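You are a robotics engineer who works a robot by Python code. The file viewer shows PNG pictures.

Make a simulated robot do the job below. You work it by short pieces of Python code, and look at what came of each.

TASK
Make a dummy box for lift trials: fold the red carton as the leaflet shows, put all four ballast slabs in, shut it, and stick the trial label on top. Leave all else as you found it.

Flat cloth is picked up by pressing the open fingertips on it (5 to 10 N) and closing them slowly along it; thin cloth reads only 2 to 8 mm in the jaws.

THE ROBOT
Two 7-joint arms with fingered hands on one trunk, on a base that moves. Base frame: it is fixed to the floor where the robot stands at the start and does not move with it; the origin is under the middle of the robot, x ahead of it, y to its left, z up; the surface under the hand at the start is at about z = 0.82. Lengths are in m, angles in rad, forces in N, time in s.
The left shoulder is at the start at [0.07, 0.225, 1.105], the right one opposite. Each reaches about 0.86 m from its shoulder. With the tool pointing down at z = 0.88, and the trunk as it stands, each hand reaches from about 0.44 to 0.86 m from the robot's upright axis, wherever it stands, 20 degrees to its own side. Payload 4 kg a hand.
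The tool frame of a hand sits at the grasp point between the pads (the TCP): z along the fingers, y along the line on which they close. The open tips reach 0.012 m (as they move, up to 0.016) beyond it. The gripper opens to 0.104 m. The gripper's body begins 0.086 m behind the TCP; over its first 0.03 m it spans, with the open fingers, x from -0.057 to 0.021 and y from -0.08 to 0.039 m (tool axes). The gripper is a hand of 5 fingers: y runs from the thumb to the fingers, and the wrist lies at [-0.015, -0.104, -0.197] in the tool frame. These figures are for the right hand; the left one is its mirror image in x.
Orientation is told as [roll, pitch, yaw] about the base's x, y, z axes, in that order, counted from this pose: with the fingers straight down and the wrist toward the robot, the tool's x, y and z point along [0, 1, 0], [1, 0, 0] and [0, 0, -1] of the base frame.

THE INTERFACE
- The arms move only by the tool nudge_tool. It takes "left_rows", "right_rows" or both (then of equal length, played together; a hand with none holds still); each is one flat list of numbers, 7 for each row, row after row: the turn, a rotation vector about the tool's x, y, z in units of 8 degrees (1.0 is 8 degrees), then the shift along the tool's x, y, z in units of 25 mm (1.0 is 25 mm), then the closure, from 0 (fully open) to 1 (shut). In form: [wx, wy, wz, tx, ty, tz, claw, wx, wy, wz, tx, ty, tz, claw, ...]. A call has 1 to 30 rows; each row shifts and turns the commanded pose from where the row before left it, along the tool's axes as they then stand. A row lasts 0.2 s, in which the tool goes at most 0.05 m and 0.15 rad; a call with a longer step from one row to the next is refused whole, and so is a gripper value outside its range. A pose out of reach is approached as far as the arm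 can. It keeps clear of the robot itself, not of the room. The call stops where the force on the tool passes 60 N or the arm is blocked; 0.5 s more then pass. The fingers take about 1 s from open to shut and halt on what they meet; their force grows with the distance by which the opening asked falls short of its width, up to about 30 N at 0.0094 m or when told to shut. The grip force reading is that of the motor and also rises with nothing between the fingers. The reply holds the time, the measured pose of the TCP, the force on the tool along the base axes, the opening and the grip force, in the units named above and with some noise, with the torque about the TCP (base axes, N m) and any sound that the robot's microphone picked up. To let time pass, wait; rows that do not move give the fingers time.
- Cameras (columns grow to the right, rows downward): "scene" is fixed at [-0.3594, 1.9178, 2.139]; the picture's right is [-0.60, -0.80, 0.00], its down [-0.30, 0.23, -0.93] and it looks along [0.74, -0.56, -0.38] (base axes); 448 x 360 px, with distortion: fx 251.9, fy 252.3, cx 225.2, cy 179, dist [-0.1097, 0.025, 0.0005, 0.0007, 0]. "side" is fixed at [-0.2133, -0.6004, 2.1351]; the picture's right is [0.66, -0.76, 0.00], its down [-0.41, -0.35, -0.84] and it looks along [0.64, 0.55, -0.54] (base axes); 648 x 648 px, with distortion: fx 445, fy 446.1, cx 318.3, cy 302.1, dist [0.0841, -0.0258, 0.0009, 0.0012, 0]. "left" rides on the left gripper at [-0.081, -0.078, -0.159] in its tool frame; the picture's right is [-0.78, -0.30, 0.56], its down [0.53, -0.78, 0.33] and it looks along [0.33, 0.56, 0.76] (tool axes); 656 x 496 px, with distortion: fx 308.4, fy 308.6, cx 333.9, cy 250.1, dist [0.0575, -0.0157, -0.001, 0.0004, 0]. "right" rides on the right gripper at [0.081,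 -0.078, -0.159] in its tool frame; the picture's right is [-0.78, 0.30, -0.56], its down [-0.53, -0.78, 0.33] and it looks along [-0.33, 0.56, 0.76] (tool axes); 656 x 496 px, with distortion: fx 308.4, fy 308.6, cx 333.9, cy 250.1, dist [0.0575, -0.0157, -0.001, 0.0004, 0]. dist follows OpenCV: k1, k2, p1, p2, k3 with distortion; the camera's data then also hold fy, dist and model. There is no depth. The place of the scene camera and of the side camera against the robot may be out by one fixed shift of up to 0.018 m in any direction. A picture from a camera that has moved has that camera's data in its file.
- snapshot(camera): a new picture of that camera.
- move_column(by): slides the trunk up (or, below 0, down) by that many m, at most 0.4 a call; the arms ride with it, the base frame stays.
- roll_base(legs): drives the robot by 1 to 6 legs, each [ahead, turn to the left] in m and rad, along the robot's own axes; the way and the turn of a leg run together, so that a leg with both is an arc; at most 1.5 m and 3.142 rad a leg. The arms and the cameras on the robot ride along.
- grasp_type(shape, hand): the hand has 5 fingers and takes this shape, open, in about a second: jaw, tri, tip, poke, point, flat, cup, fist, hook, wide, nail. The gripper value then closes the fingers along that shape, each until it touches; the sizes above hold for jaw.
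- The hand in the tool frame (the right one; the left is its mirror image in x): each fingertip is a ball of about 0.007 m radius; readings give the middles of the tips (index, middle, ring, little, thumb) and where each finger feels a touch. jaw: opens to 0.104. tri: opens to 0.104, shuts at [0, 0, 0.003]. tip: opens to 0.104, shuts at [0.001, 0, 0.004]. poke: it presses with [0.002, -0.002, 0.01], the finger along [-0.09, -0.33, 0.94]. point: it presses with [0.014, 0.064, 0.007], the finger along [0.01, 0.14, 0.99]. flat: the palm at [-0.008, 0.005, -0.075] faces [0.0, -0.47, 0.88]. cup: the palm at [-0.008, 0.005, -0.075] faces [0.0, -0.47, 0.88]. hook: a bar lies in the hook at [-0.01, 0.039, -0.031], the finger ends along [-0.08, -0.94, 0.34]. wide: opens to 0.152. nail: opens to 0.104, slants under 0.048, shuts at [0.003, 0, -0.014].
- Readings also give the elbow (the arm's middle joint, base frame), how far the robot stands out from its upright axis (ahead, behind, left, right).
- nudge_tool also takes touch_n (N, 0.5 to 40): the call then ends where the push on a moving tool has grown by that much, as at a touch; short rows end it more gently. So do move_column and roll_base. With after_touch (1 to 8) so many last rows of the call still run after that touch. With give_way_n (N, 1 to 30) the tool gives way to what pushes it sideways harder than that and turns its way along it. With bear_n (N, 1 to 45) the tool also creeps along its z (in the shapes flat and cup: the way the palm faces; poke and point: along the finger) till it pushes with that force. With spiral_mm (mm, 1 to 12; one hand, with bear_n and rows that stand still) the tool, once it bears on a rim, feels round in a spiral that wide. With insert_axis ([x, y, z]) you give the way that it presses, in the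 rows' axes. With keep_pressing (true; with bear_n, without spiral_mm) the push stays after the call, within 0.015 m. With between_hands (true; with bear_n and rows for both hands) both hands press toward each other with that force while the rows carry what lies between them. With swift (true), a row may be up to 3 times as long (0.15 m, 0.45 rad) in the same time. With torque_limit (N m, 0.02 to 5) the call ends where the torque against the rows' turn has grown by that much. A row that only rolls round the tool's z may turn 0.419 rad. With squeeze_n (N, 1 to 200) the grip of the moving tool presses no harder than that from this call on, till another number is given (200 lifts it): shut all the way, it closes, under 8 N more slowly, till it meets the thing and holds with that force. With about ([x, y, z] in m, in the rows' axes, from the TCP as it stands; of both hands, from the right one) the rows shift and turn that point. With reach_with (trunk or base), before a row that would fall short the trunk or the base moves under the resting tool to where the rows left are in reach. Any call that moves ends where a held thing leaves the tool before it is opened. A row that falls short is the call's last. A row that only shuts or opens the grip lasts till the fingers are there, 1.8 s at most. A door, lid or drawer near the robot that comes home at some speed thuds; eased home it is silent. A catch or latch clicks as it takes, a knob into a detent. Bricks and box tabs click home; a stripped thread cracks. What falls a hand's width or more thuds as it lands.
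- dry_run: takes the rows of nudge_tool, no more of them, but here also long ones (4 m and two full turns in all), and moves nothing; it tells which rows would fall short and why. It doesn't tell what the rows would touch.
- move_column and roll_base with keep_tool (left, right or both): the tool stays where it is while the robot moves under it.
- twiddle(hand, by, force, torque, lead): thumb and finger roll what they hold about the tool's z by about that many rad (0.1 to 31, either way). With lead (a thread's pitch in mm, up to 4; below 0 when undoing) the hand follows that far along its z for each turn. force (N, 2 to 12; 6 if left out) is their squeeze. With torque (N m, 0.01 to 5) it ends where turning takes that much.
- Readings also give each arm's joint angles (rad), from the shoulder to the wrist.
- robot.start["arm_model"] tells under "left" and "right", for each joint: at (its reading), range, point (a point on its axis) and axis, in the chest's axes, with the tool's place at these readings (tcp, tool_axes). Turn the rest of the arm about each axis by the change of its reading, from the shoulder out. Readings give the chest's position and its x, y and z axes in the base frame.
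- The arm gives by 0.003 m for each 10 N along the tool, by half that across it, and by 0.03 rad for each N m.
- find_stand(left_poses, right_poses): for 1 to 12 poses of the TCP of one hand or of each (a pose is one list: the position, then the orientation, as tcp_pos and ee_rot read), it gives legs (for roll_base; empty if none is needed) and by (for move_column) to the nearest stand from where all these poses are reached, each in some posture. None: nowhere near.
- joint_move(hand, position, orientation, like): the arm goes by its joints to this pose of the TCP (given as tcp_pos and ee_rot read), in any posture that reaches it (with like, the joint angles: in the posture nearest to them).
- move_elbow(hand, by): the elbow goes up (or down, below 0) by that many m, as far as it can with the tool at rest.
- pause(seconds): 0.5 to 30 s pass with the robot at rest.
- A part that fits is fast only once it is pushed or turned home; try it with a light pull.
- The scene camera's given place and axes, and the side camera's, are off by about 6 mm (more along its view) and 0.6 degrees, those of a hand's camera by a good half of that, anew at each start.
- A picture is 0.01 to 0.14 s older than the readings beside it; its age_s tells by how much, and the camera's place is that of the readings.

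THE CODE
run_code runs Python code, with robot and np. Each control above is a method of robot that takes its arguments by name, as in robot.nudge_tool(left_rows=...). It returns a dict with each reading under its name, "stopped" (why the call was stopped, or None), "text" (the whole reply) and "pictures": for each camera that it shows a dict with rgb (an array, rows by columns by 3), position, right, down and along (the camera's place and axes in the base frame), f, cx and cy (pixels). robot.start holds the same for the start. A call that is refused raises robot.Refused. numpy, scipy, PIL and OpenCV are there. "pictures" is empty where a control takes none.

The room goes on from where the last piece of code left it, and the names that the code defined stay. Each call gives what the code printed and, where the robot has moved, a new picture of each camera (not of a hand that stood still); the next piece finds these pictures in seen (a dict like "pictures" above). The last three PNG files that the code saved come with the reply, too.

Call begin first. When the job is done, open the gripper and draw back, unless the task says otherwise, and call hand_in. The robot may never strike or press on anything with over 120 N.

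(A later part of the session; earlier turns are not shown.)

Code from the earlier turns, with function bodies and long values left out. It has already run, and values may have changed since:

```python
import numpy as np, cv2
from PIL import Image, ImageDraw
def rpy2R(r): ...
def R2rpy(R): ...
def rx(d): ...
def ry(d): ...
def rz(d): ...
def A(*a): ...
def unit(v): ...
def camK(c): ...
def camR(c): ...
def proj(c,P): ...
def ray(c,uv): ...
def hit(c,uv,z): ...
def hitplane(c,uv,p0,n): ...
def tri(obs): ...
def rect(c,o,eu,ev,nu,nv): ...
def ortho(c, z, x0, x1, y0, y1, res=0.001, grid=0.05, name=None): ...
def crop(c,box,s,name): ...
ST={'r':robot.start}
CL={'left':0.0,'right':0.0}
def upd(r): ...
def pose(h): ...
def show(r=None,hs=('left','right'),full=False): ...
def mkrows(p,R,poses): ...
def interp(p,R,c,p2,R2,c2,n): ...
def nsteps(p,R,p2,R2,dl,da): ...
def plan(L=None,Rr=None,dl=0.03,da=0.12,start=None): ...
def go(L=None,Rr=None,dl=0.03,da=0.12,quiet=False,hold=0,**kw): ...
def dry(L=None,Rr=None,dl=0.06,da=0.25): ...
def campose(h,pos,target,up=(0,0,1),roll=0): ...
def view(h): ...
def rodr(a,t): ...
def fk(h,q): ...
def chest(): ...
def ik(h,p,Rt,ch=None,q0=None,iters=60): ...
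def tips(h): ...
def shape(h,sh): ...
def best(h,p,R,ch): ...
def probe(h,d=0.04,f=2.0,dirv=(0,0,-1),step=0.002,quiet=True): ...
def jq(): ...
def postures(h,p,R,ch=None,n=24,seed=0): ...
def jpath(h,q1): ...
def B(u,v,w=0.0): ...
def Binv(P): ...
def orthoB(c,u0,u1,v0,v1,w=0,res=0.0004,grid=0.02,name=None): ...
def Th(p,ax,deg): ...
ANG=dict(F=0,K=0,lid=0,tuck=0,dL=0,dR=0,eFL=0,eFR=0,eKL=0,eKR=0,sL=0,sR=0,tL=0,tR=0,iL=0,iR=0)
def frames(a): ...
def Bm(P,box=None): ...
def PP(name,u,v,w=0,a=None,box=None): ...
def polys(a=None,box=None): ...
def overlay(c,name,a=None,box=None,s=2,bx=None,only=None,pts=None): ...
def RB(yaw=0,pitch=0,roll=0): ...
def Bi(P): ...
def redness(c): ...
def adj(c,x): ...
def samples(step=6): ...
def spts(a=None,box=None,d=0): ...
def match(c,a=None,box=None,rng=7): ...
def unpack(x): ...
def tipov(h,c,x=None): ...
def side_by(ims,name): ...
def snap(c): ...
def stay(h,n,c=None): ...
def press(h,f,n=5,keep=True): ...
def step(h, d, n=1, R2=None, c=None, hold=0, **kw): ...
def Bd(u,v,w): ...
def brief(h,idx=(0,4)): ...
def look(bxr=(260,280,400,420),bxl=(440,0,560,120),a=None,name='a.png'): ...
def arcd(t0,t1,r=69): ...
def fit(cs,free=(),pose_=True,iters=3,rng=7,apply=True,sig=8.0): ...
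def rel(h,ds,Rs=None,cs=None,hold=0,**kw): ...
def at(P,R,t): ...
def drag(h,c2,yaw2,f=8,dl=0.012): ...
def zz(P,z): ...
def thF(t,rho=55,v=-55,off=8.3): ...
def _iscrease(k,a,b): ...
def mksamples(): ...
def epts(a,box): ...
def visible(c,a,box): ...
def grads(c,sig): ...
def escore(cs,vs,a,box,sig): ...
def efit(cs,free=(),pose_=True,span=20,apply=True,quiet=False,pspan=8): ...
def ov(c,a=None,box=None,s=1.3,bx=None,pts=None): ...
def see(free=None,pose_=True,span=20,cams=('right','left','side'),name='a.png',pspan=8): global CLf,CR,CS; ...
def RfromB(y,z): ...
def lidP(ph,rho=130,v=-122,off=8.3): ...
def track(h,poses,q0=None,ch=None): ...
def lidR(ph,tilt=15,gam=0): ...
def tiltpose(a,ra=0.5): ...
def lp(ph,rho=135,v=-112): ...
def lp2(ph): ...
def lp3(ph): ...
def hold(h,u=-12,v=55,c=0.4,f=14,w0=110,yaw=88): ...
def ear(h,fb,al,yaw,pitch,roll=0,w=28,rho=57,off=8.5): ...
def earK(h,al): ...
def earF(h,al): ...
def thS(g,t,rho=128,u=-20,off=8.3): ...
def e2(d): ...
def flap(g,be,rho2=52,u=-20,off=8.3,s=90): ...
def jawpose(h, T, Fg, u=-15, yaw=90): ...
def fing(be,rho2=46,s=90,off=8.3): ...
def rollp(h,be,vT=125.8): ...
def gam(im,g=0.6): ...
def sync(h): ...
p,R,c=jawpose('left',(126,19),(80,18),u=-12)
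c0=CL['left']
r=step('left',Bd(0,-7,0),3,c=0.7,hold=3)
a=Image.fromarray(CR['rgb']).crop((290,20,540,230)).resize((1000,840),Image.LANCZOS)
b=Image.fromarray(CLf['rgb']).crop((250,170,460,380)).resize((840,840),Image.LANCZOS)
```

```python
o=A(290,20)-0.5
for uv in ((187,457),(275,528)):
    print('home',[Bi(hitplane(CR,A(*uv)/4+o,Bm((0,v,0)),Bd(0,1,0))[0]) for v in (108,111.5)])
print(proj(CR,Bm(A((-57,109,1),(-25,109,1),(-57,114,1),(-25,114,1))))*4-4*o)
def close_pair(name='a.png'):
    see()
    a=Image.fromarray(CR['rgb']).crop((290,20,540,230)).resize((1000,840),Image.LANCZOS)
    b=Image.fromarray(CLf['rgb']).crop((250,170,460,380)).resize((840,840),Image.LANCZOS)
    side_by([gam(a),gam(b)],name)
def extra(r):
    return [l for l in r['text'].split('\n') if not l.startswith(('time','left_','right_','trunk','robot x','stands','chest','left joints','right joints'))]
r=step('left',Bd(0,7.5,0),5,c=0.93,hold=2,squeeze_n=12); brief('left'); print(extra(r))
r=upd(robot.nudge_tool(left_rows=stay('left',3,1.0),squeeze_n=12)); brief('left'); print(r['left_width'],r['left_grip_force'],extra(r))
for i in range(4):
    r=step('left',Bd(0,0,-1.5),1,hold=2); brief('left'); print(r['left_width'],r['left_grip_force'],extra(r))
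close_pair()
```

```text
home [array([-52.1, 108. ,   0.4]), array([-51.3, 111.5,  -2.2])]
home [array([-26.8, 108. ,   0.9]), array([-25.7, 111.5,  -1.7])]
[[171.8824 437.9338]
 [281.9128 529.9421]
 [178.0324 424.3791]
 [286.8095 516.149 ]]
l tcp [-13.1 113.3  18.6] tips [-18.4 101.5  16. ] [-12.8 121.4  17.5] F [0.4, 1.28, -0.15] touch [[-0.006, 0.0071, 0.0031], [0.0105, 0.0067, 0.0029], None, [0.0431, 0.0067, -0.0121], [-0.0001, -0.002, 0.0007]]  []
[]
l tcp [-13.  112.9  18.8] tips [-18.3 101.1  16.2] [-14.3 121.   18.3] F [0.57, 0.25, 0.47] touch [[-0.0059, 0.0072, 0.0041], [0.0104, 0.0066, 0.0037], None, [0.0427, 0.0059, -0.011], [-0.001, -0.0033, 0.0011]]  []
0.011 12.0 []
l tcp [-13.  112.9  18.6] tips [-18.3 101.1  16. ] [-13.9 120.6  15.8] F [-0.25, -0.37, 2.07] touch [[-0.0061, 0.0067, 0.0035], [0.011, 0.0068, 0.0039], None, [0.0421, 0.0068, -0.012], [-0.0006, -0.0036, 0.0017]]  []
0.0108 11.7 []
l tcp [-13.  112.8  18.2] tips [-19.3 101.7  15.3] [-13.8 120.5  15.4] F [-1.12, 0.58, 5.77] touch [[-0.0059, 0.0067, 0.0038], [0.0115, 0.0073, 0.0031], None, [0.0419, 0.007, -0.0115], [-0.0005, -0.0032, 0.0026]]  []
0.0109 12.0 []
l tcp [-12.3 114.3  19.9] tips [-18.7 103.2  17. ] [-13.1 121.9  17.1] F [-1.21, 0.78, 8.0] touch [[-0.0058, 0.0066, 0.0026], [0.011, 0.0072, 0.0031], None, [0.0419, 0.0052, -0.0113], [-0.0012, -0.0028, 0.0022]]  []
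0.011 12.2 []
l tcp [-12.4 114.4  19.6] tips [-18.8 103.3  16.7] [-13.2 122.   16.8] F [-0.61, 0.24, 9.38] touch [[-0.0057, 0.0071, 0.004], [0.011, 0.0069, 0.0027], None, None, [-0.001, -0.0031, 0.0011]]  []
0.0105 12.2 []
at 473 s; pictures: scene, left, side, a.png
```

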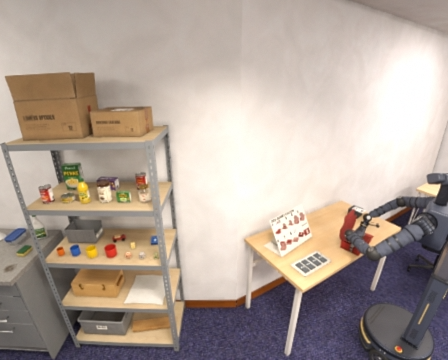

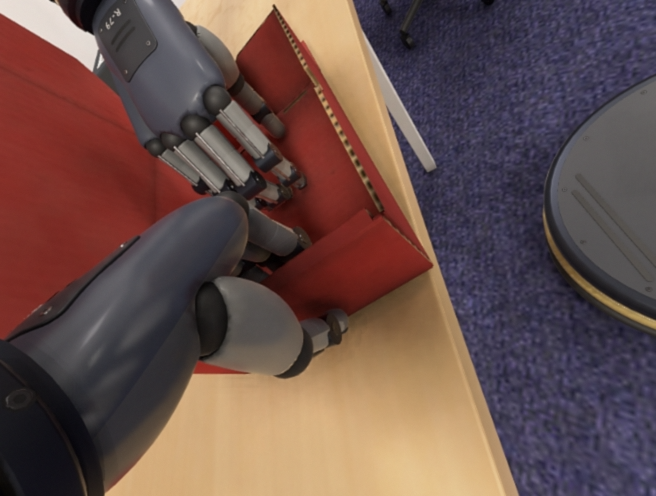

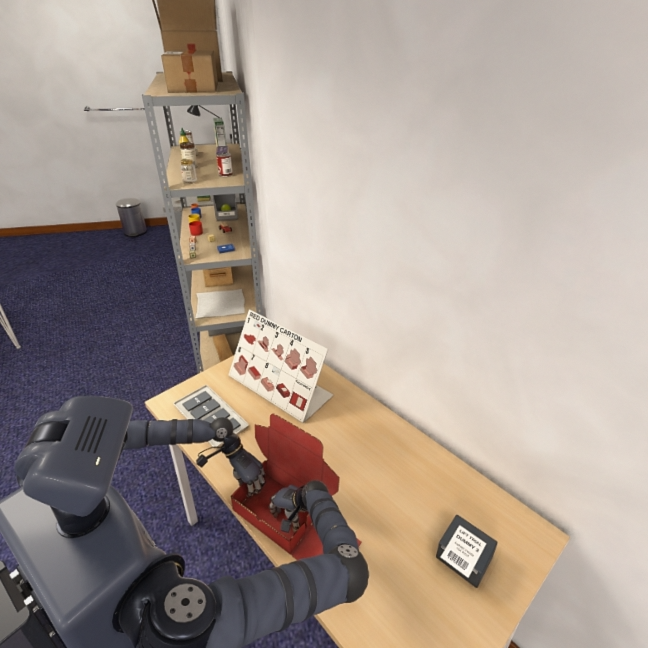

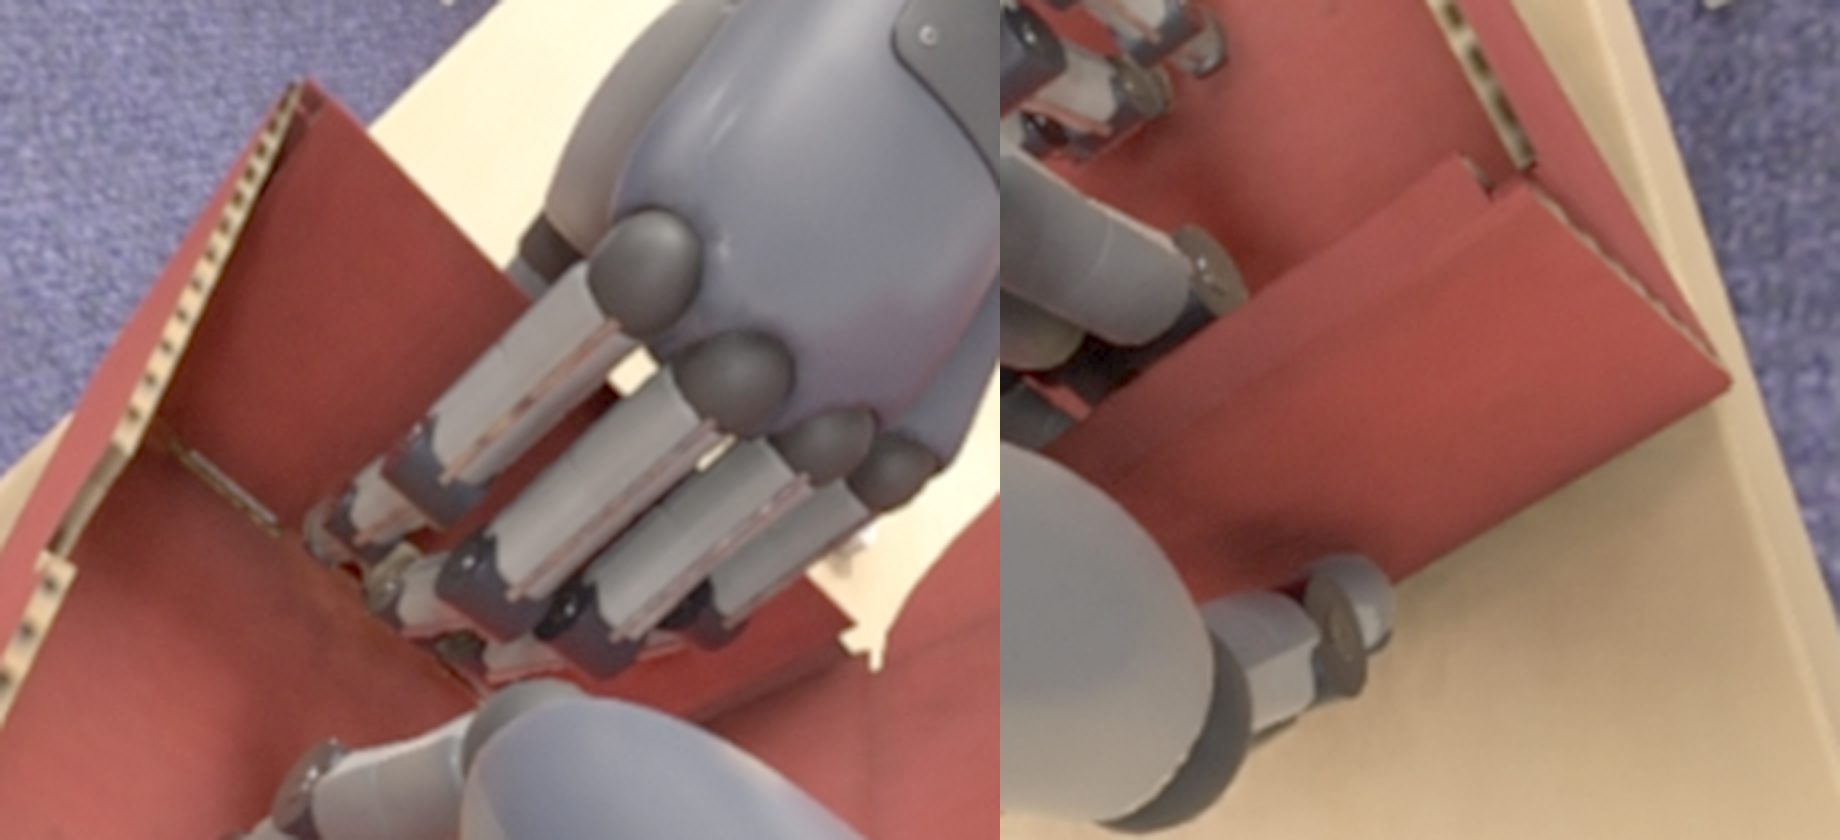

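```python
r=step('left',Bd(0,0,2.5),1,hold=1); brief('left')
p,R=pose('right'); go(Rr=[(p+A(0,0,0.10),R,0.4)],dl=0.02,quiet=True); brief('right')
for pos,tg,roll in (((-20,-10,120),(-10,110,10),0),((-20,-10,120),(-10,110,10),90),((-20,-10,120),(-10,110,10),180),((-20,-10,120),(-10,110,10),-90)):
    pp,RR=campose('right',Bm(pos),Bm(tg),roll=roll); q,err,mg,el=ik('right',pp,RR); print(roll,Bi(pp),np.round(RR[:,2],2),round(err,4),round(mg,2))
```

```text
l tcp [-12.3 114.4  19.9] tips [-18.4 104.1  15.7] [-13.1 122.   17.1] F [0.6, 0.8, 7.2] touch [[-0.0052, 0.007, 0.0041], [0.0115, 0.0075, 0.0027], None, None, [-0.0015, -0.0036, 0.0018]]  []
r tcp [-14.9 -44.1  22. ] tips [-19.6  -5.6  17.7] [-15.9 -82.8  19.8] F [-0.3, -0.9, 0.1] touch None stopped in row 3 (right hand): the held thing left the tool; the commanded pose is now the measured one []
0 [-12.7 107.3 -35.3] [-0.56  0.33 -0.76] 0.0378 0.0
90 [-43.4 135.5  -7.3] [-0.34  0.93 -0.1 ] 0.0 0.57
180 [ -3.8 154.5  17. ] [ 0.55  0.79 -0.27] 0.0 0.47
-90 [ 26.9 126.3 -11. ] [ 0.33  0.19 -0.92] 0.0 0.16
at 475 s; pictures: scene, right, side
```

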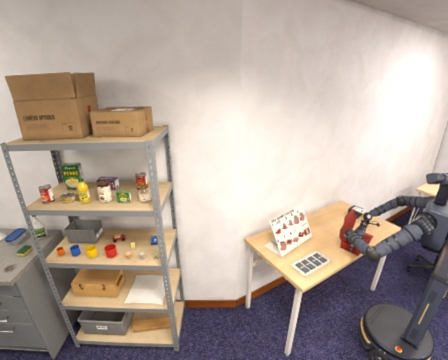

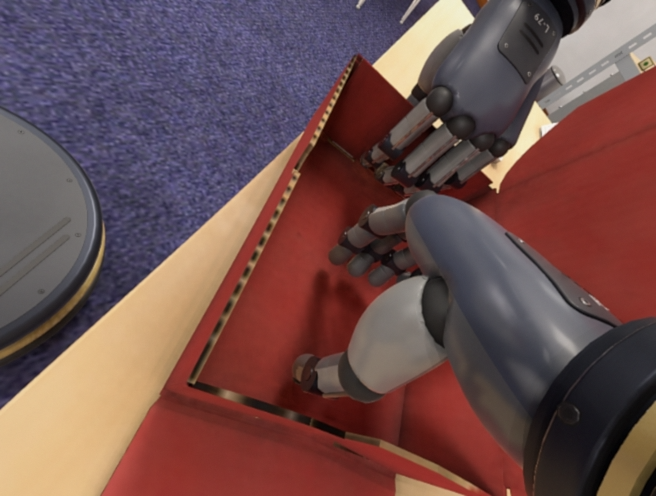

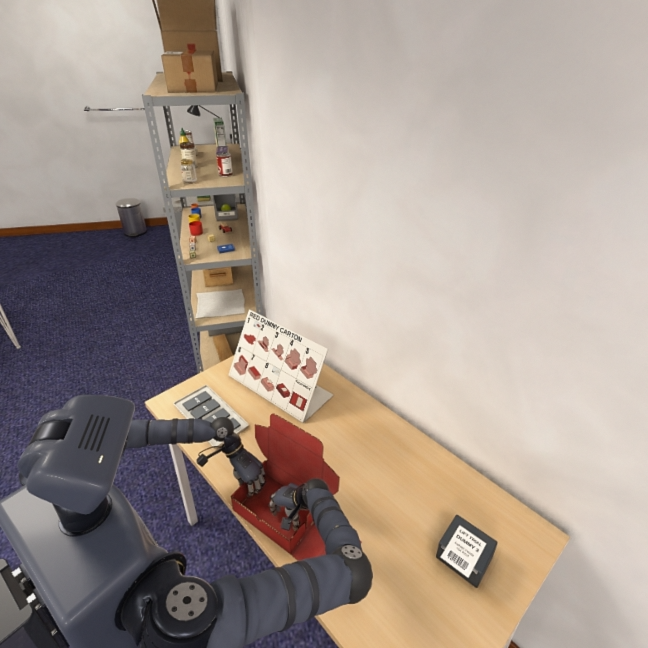

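```python
p,R=pose('right'); go(Rr=[(p+A(0,0,0.11),R,0.4)],dl=0.025,quiet=True); brief('right')
shape('right','poke')
PK=A(0.002,-0.002,0.010)
for yw,pt in ((30,-30),(45,-30),(60,-30),(45,-20)):
    R=RB(yw,pt); pp=at(Bm((-56,111,72)),R,PK); q,err,mg,el=ik('right',pp,R); print(yw,pt,np.round(q,2),round(err,4),round(mg,2),np.round(el,2))
R=RB(45,-30); dry(Rr=[(at(Bm((-70,30,130)),R,PK),R,0),(at(Bm((-60,108,105)),R,PK),R,0),(at(Bm((-56,111,70)),R,PK),R,0)])
```

```text
r tcp [-14.3 -44.4 133. ] tips [-19.   -5.9 128.6] [-15.4 -83.1 130.9] F [0.3, 0.4, -0.3] touch None  []
right poke [[0.0011, 0.0079, 0.0054], [-0.0089, -0.0025, -0.0421], [-0.0246, -0.0058, -0.0522], [-0.0379, -0.0087, -0.056], [0.011, 0.0008, -0.0386]] 0.0002
30 -30 [ 0.35  0.21 -1.23  1.79 -0.45 -0.83  0.95] 0.0 0.62 [ 0.   -0.28  1.  ]
45 -30 [ 0.43  0.3  -1.21  1.78 -0.07 -0.58  0.63] 0.0 0.7 [ 0.02 -0.31  1.01]
60 -30 [ 0.58  0.36 -1.28  1.7   0.52 -0.39  0.16] 0.0 0.77 [ 0.06 -0.33  1.04]
45 -20 [ 0.71  0.3  -1.44  1.78  0.09 -0.78  0.81] 0.0 0.7 [ 0.1  -0.3   1.06]
7 rows: every row is in reach
right fingertips at the last pose, as now bent (base frame): [[0.254, 0.144, 0.901], [0.241, 0.113, 0.937], [0.248, 0.096, 0.943], [0.256, 0.086, 0.946], [0.229, 0.13, 0.936]]
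at 478 s; pictures: scene, right, side
```

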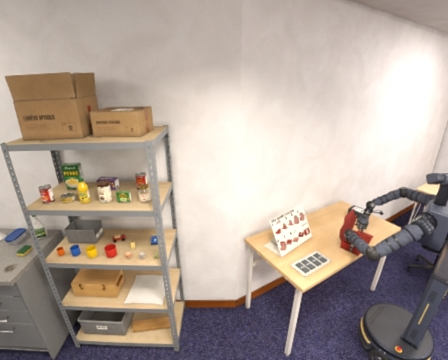

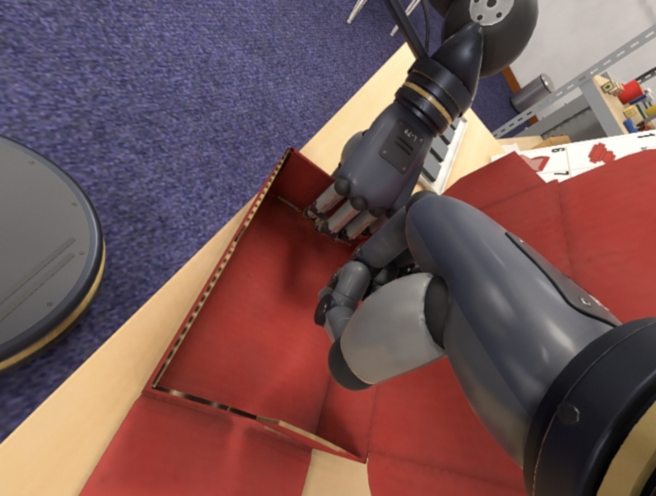

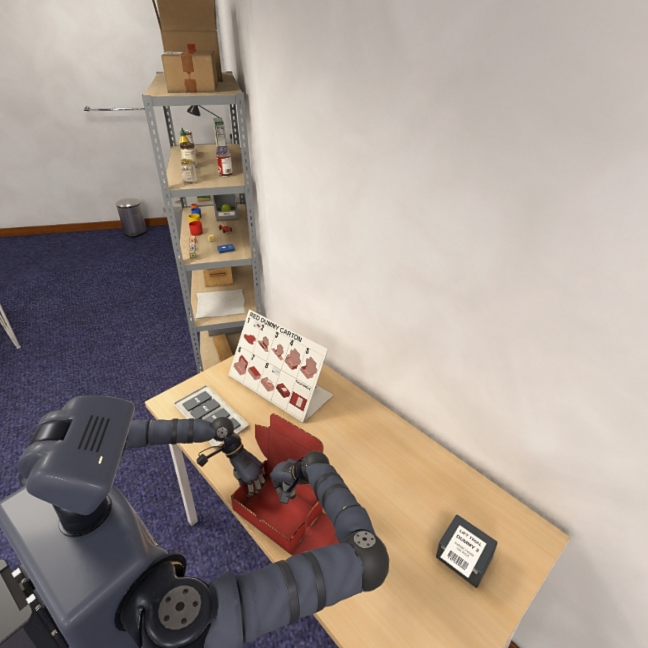

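```python
PK=A(0.0011,0.0079,0.0054); R=RB(45,-25)
go(Rr=[(at(Bm((-70,20,140)),R,PK),R,0),(at(Bm((-62,80,112)),R,PK),R,0)],quiet=True); brief('right'); brief('left')
ANG.update(sL=92,tL=88,iL=93)
see(['K','F','sL'],pose_=True,span=5)
```

```text
r tcp [-68.3  71.9 113. ] tips [-68.7  75.6 110.6] [-87.2  62.8 149.6] F [-0.7, 0.0, 0.4] touch None  []
l tcp [-11.9 113.4  18.2] tips [-17.3 102.6  14.1] [-12.7 121.1  15.4] F [-0.4, 0.0, 2.5] touch [[-0.0054, 0.0065, 0.0041], [0.0116, 0.0059, 0.0038], None, [0.0426, 0.0049, -0.012], [-0.0012, -0.0025, 0.0019]]  []
efit d [ 2.2 -0.7] 1.34 {'K': 84.7, 'F': 89.8, 'sL': 92.8} box [0.3193 0.0358] 6.87
at 480 s; pictures: scene, right, side, a.png
```

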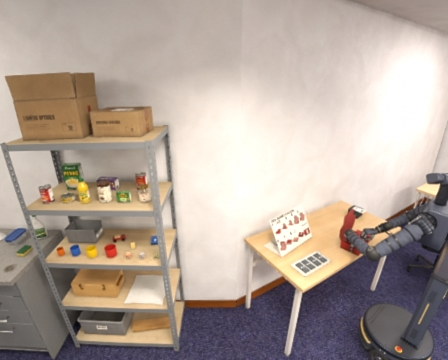

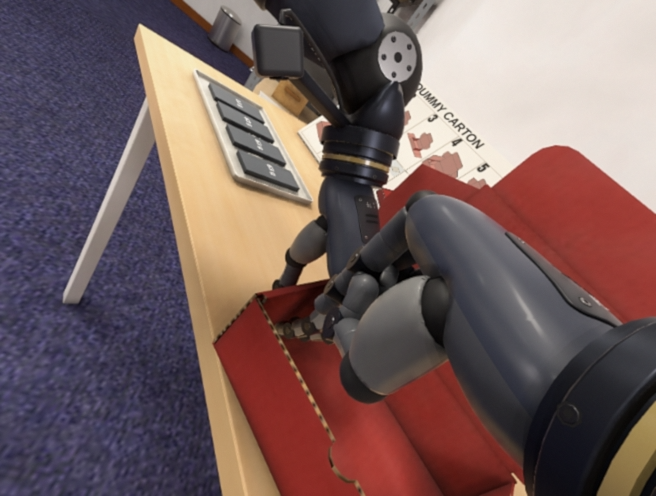

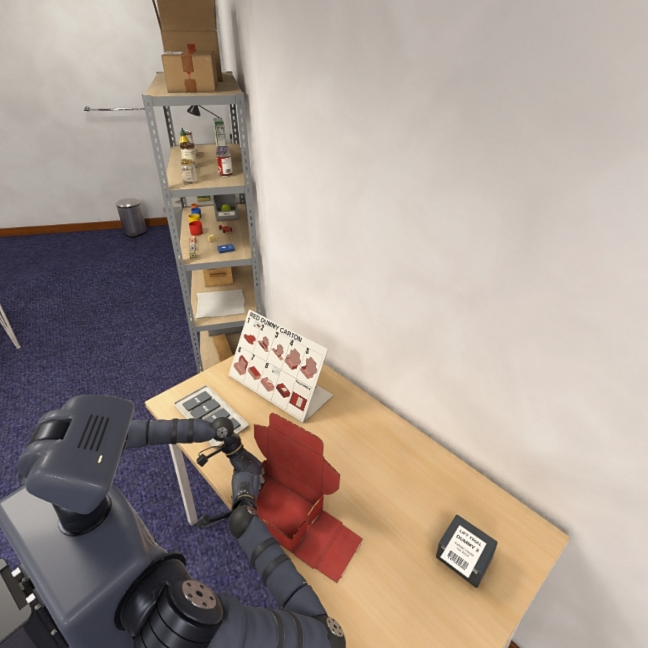

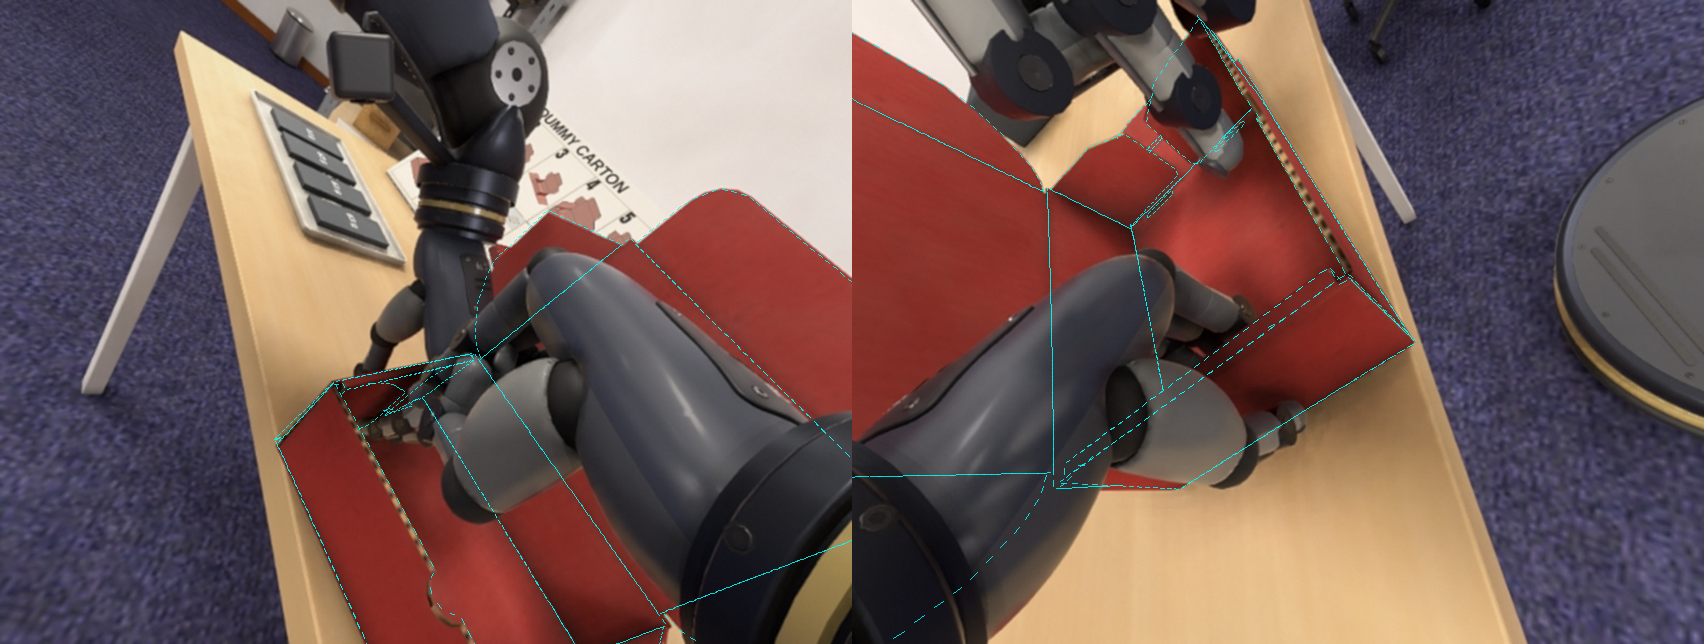

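```python
def tipto(h,i,P,dl=0.015,**kw):
    p,R=pose(h); d=Bm(P)-tips(h)[i]
    return go(**{'L' if h=='left' else 'Rr':[(p+d,R)]},dl=dl,quiet=True,**kw)
print(ST['r']['right_fingertips'])
tipto('right',0,(-54,109.5,95)); brief('right')
tipto('right',0,(-54,109.5,84),dl=0.005); brief('right')
r=probe('right',0.015,2.0); brief('right'); print(extra(r))
for i in range(6):
    r=step('right',Bd(0,0,-1.2),1,hold=2); brief('right',(0,)); print('    L',r.get('left_mean force'),r['left_width'],extra(r))
    if r['right_mean force'][2]>16 or extra(r): break
see()
```

```text
[[0.0029, 0.0011, 0.0032], [-0.0083, -0.0043, -0.0471], [-0.0251, -0.0072, -0.0552], [-0.0368, -0.0081, -0.0621], [0.007, -0.0027, -0.0415]]
r tcp [-53.7 106.2  97.5] tips [-54.  110.   95.1] [-72.9  97.5 134. ] F [0.3, 0.1, 0.5] touch None  []
r tcp [-52.9 106.3  87.1] tips [-53.2 110.   84.7] [-72.1  97.5 123.6] F [-0.5, -0.2, -0.4] touch None  []
r tcp [-54.7 106.1  84.6] tips [-55.1 109.8  82.2] [-74.   97.2 121.1] F [-0.3, -0.3, -1.0] touch [None, [-0.015, 0.0353, -0.0229], None, None, None] stopped in row 4 (right hand): the force on the tool changed by as much as was asked (hand on the other arm); the commanded pose now lies on the row's line, as far along as the tool got []
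["stopped in row 4 (right hand): the force on the tool changed by as much as was asked (hand on the other arm); the commanded pose now lies on the row's line, as far along as the tool got"]
r tcp [-54.7 106.1  84.1] tips [-55.1 109.8  81.7] F [-0.93, -0.22, 0.97] touch [None, [-0.0146, 0.0359, -0.0229], None, None, None]  []
    L [0.37, 0.71, 0.28] 0.0095 []
r tcp [-54.7 104.7  82.9] tips [-55.  108.4  80.5] F [-2.06, -0.13, 2.67] touch [None, [-0.0147, 0.0363, -0.024], None, None, None]  []
    L [1.7, 0.51, -0.11] 0.0096 []
r tcp [-54.7 105.3  81.1] tips [-54.8 107.8  79.4] F [-2.14, -0.65, 2.57] touch [[0.0043, -0.0005, 0.009], [-0.0158, 0.0361, -0.0237], None, None, None]  []
    L [1.57, 0.63, -0.03] 0.0095 []
r tcp [-55.1 104.3  81.7] tips [-55.2 106.8  80. ] F [-2.07, -0.56, 3.24] touch [[0.004, 0.0001, 0.0087], [-0.0158, 0.0362, -0.0238], None, None, None]  []
    L [2.35, 0.67, 0.02] 0.0095 []
r tcp [-55.1 104.7  81.5] tips [-55.2 107.3  79.8] F [-2.5, -1.21, 4.73] touch [[0.0004, 0.0021, 0.0101], [-0.0157, 0.0368, -0.0236], None, None, None]  []
    L [2.02, 1.05, -0.12] 0.0095 []
r tcp [-55.3 104.7  81.4] tips [-55.4 107.3  79.7] F [-2.25, -0.53, 5.76] touch [[0.0015, 0.0024, 0.0102], [-0.0168, 0.0353, -0.0248], None, None, None]  []
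    L [2.79, 0.59, 0.27] 0.0096 []
at 489 s; pictures: scene, right, side, a.png
```

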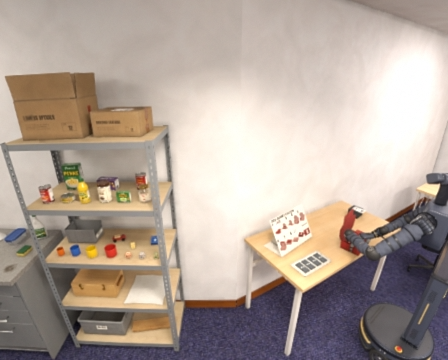

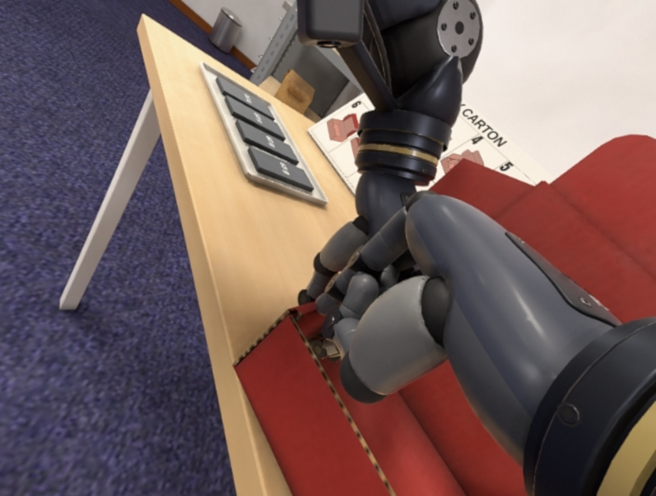

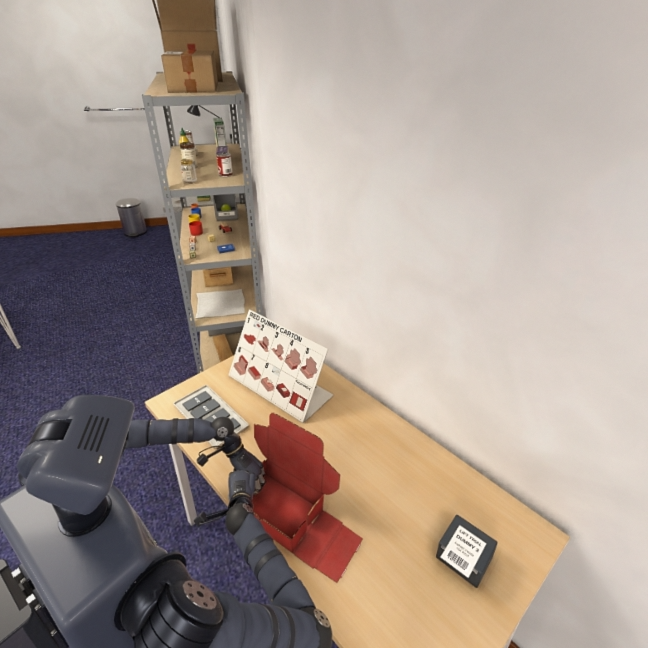

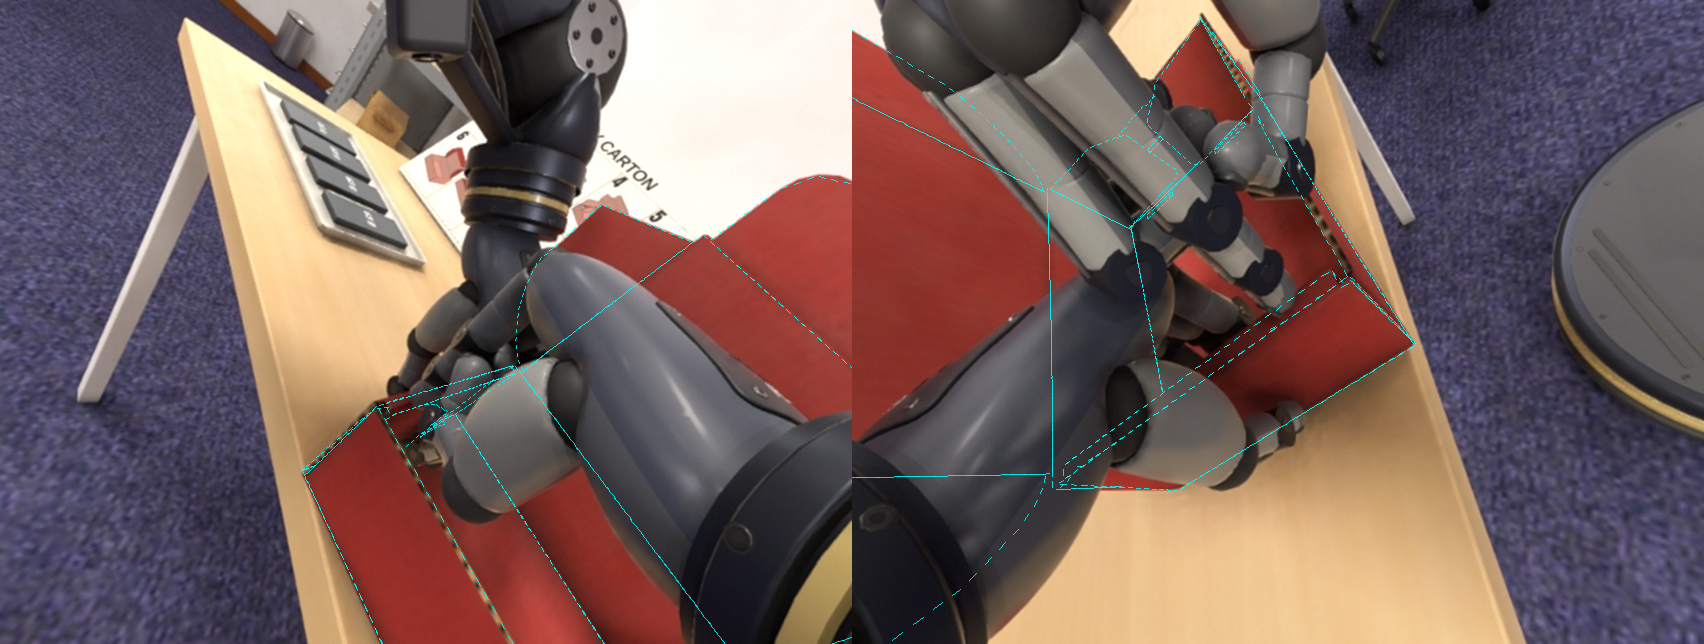

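```python
r=step('right',Bd(-6,0,9),2,hold=1); brief('right',(0,))
tipto('right',0,(-66,110,85),dl=0.005); brief('right',(0,))
r=probe('right',0.015,2.0); brief('right',(0,))
for i in range(8):
    r=step('right',Bd(0,0,-1.5),1,hold=2); brief('right',(0,)); print('    L',r.get('left_mean force'),r['left_width'],extra(r))
    if r['right_mean force'][2]>15 or extra(r): break
see()
```

```text
r tcp [-60.4 106.9  86.2] tips [-62.8 108.9  83.5] F [0.0, 0.3, -0.3] touch None  []
r tcp [-64.1 106.4  88. ] tips [-66.4 108.4  85.3] F [-0.2, -0.8, 0.6] touch None  []
r tcp [-64.3 106.4  81.7] tips [-64.8 108.9  78.1] F [0.1, 0.1, 2.0] touch [[0.0042, -0.0019, 0.0081], None, None, None, None] stopped in row 6 (right hand): the force on the tool changed by as much as was asked; the commanded pose now lies on the row's line, as far along as the tool got []
r tcp [-63.9 105.5  79.8] tips [-61.1 110.6  78.4] F [-0.57, -0.93, 3.07] touch [[0.0005, 0.0021, 0.009], None, None, None, None]  []
    L [0.23, 0.39, 0.2] 0.0096 []
r tcp [-62.5 106.8  80.5] tips [-61.5 110.2  78.6] F [0.45, 0.48, 4.88] touch [[0.0009, -0.001, 0.0068], None, None, None, None]  []
    L [0.45, 0.49, 0.39] 0.0095 []
r tcp [-62.9 107.2  80.1] tips [-61.3 110.9  77.4] F [0.79, 0.75, 6.98] touch [[0.0003, -0.0003, 0.0081], None, None, None, None]  []
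    L [0.25, -0.03, 0.55] 0.0095 []
r tcp [-63.1 108.7  80. ] tips [-61.5 112.4  77.3] F [0.36, 2.07, 8.62] touch [[-0.0015, 0.0008, 0.0088], None, None, None, None]  []
    L [0.64, -0.13, -0.27] 0.0104 []
r tcp [-62.8 109.4  78.6] tips [-62.9 111.9  76.6] F [1.12, 1.07, 11.11] touch [[-0.0011, -0.0009, 0.0072], None, None, None, None]  []
    L [0.58, 0.02, -0.23] 0.0101 []
r tcp [-63.  109.4  78.4] tips [-63.1 111.9  76.4] F [1.24, 1.5, 13.03] touch [[-0.0007, 0.0006, 0.0079], None, None, None, None]  []
    L [1.01, 0.09, -0.05] 0.0101 []
r tcp [-62.4 109.5  79.1] tips [-61.2 113.   76.8] F [1.2, 0.86, 15.01] touch [[-0.0014, 0.0013, 0.0077], None, None, None, None]  []
    L [1.33, 0.5, 0.0] 0.0101 []
at 499 s; pictures: scene, right, side, a.png
```

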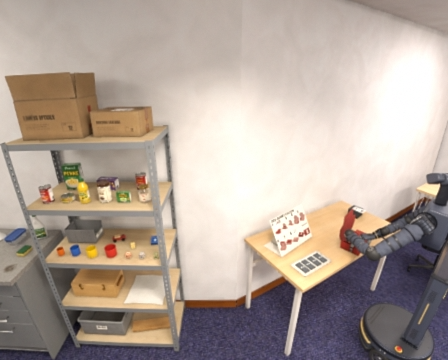

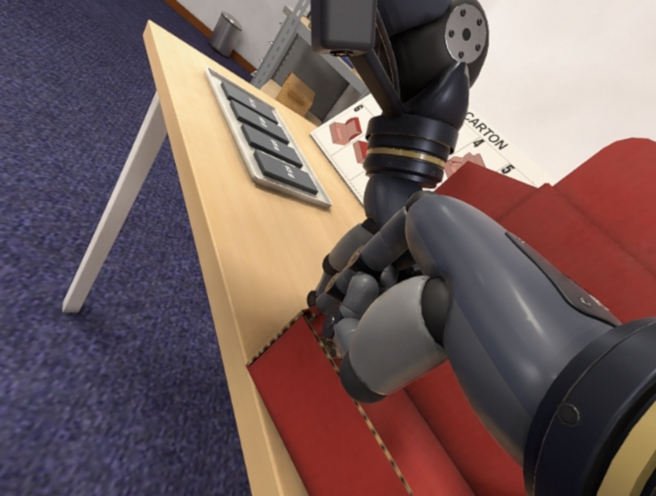

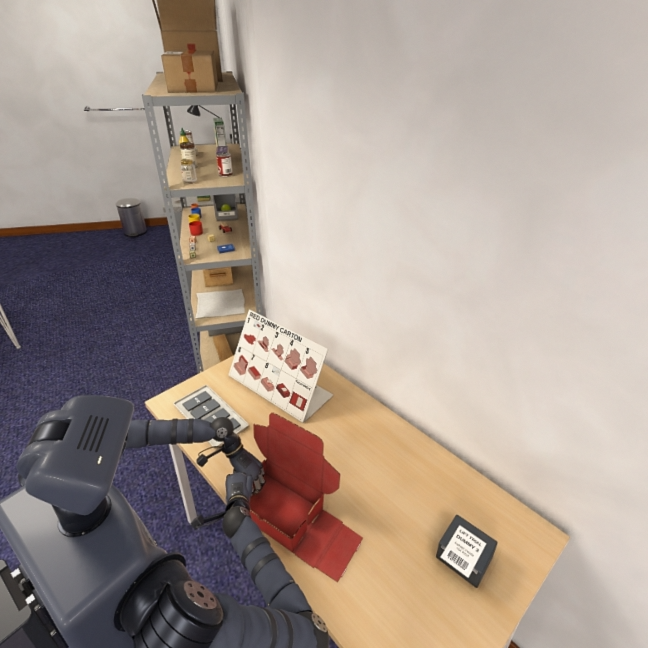

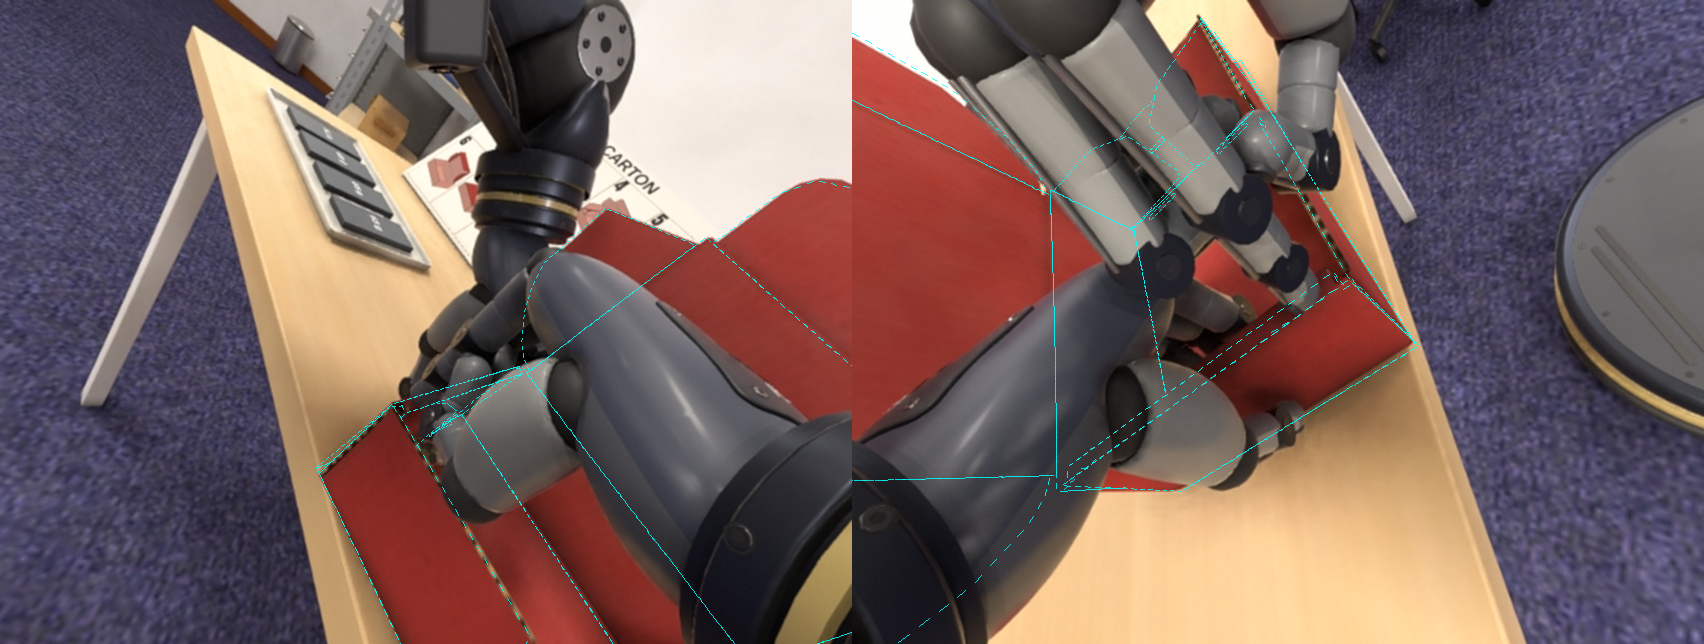

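```python
for sq in (20,30):
    r=upd(robot.nudge_tool(left_rows=stay('left',4,1.0),squeeze_n=sq)); brief('left'); print('  w',r['left_width'],r['left_grip_force'],r['right_mean force'],extra(r))
r=step('left',Bd(0,-1,0),1,c=0.9,hold=2); brief('left'); print(extra(r))
r=step('left',Bd(0,-4,0),3,c=0.8,hold=3); brief('left'); print(r['right_mean force'],extra(r))
r=step('right',Bd(0,0,14),4,hold=2); brief('right',(0,)); brief('left'); print(extra(r))
R=RB(88,0)
go(Rr=[(pose('right')[0]+Bd(-5,-40,35),None),(Bm((-25,-15,110)),R,0)],quiet=True); brief('right'); brief('left')
see(['K','F','sL','iL'],pose_=True,span=8)
```

```text
l tcp [-12.  115.4  21.2] tips [-18.5 104.7  17.7] [-12.4 122.8  19.2] F [1.32, 0.47, -0.33] touch [[-0.0068, 0.0073, 0.0039], [0.011, 0.0062, 0.0031], [0.0276, 0.0058, 0.0002], [0.0434, 0.0051, -0.0117], [-0.0002, -0.0023, 0.0011]]  []
  w 0.0087 19.9 [1.75, 2.41, 14.32] []
l tcp [-10.9 114.4  21.3] tips [-21.4 103.4  17.5] [-13.  122.3  18.4] F [3.37, -0.2, -2.17] touch [[-0.0103, 0.007, 0.0039], [0.0101, 0.0067, 0.0035], [0.0274, 0.005, -0.0008], [0.0422, 0.0055, -0.0118], [-0.0023, -0.0026, 0.0017]]  []
  w 0.0069 30.2 [-0.1, 3.04, 15.08] []
l tcp [-13.7 113.5  22.1] tips [-23.5 100.8  18.2] [-14.6 123.4  20.6] F [0.15, 0.43, -1.32] touch [None, None, None, None, [-0.0014, -0.0037, 0.0016]]  []
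[]
l tcp [-13.7 109.5  21.1] tips [-20.5  91.7  16.6] [-13.3 127.4  19. ] F [0.41, 0.2, -0.21] touch None  []
[-1.6, -0.16, 12.29] []
r tcp [-63.3 106.6  83.6] tips [-63.4 109.   80.8] F [-0.13, -0.05, -0.03] touch None  []
l tcp [-11.7 110.1  20.8] tips [-18.3  91.5  15.8] [-11.2 128.1  18.7] F [-0.09, -0.23, 0.06] touch None  []
[]
r tcp [-23.7 -14.7 110. ] tips [-26.1 -14.5 106.7] [-29.6 -17.7 150.7] F [0.6, 0.6, -0.6] touch None  []
l tcp [-11.5 110.1  20.6] tips [-18.2  91.5  15.6] [-11.  128.1  18.5] F [-0.9, -0.3, -0.4] touch None  []
efit d [ 3.6 -1. ] 0.4 {'K': 85.1, 'F': 89.7, 'sL': 92.1, 'iL': 98.7} box [0.3229 0.0352] 7.27
at 508 s; pictures: scene, right, left, side, a.png
```

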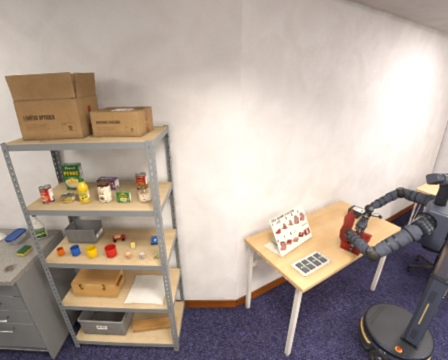

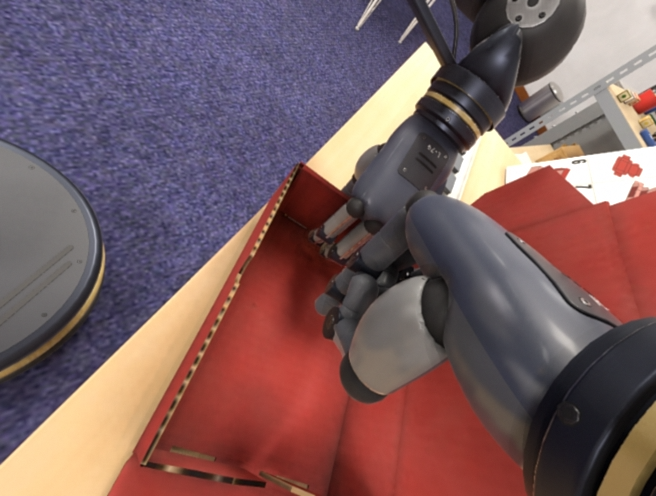

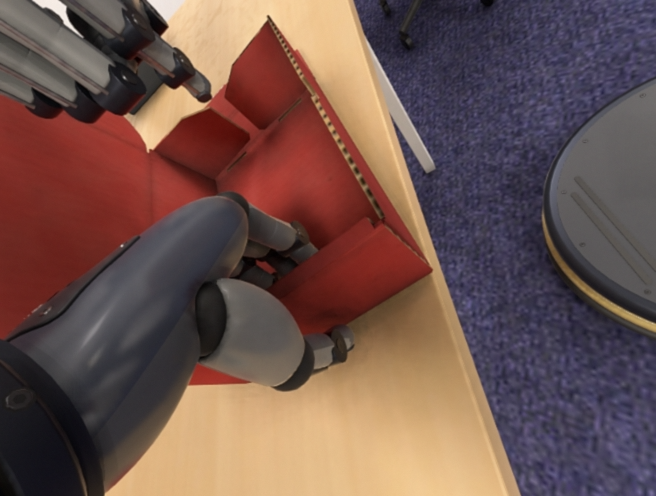

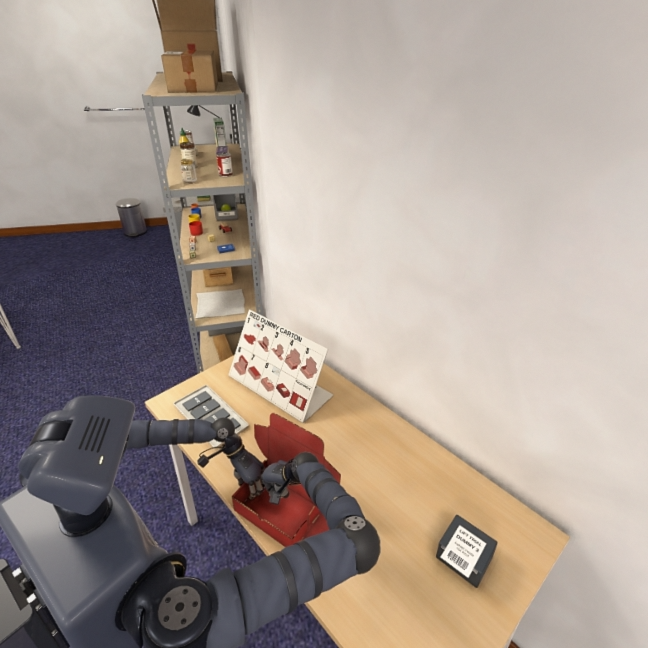

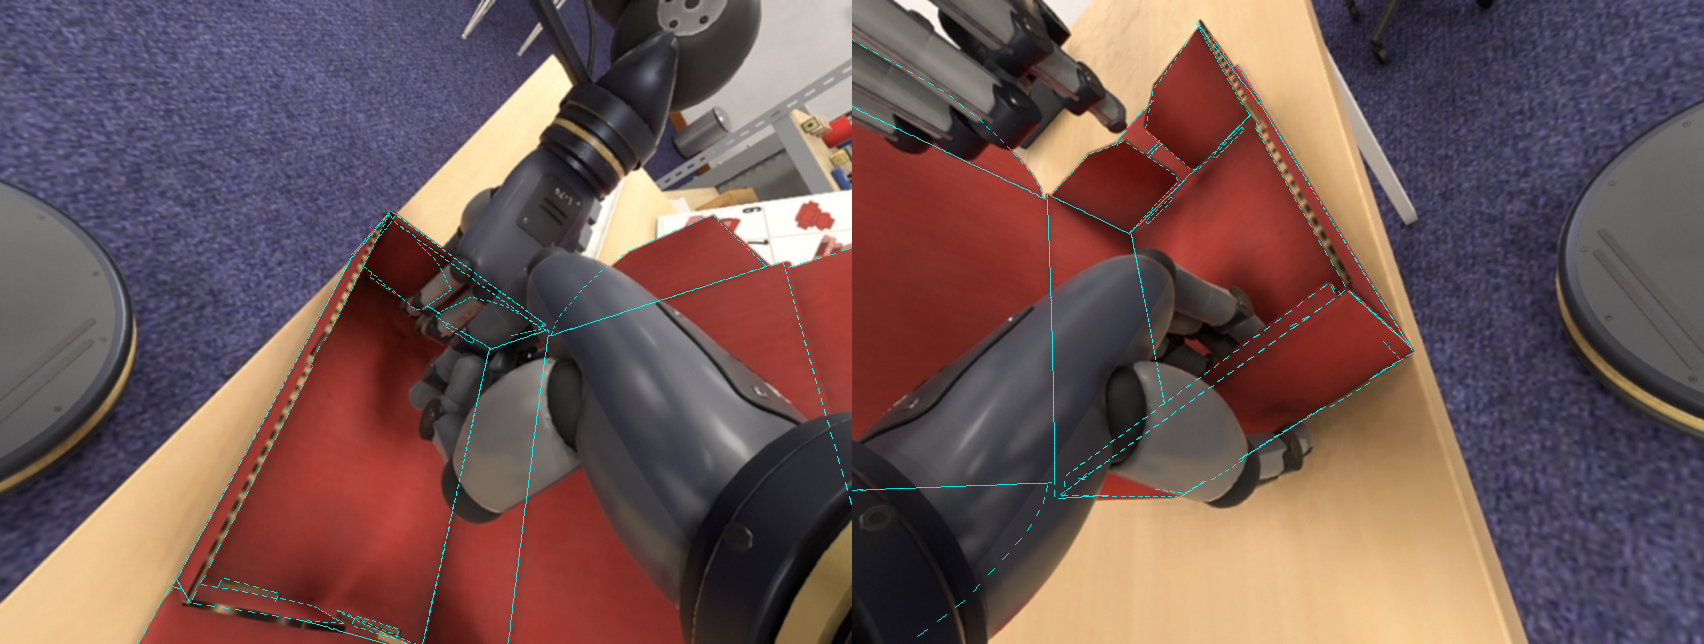

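```python
r=step('left',Bd(0,-3,0),2,c=0.68,hold=2,squeeze_n=200); brief('left')
p,R=pose('left'); go(L=[(p+Bd(0,0,85),R),(p+Bd(0,90,140),R)],dl=0.015,quiet=True); brief('left'); print(extra(ST['r']))
R=RB(88,0)
go(Rr=[(Bm((20,30,100)),R,0)],quiet=True)
go(Rr=[(Bm((12,45,25)),R,0)],quiet=True); brief('right')
ANG.update(sL=91,tL=90,iL=90)
see(['K','F','sL','iL','tL'],pose_=True,span=6)
uv=proj(CR,Bm((0,110,20)))[0]; print(uv)
bx=(int(uv[0]-150),int(uv[1]-120),int(uv[0]+100),int(uv[1]+100))
side_by([gam(Image.fromarray(CR['rgb']).crop(bx).resize((1000,880),Image.LANCZOS)),ov(CR,s=4,bx=bx)],'b.png')
```

```text
l tcp [-15.8 107.7  20.2] tips [-22.2  84.4  16. ] [-14.9 131.9  18.1] F [-0.08, -0.03, 0.0] touch None  []
l tcp [-15.3 197.3 161.1] tips [-21.6 173.9 156.9] [-14.3 221.4 159. ] F [-0.2, 0.1, 0.1] touch None  []
[]
r tcp [13.1 46.4 24.4] tips [10.7 46.6 21.1] [ 7.1 43.5 65.1] F [-0.3, 0.8, -0.1] touch None  []
efit d [-1.6 -1.9] 0.0 {'K': 85.2, 'F': 89.7, 'sL': 89.5, 'iL': 98.6, 'tL': 88.6} box [0.3215 0.0331] 7.27
[335.3287 221.6519]
at 515 s; pictures: scene, right, left, side, a.png, b.png
```

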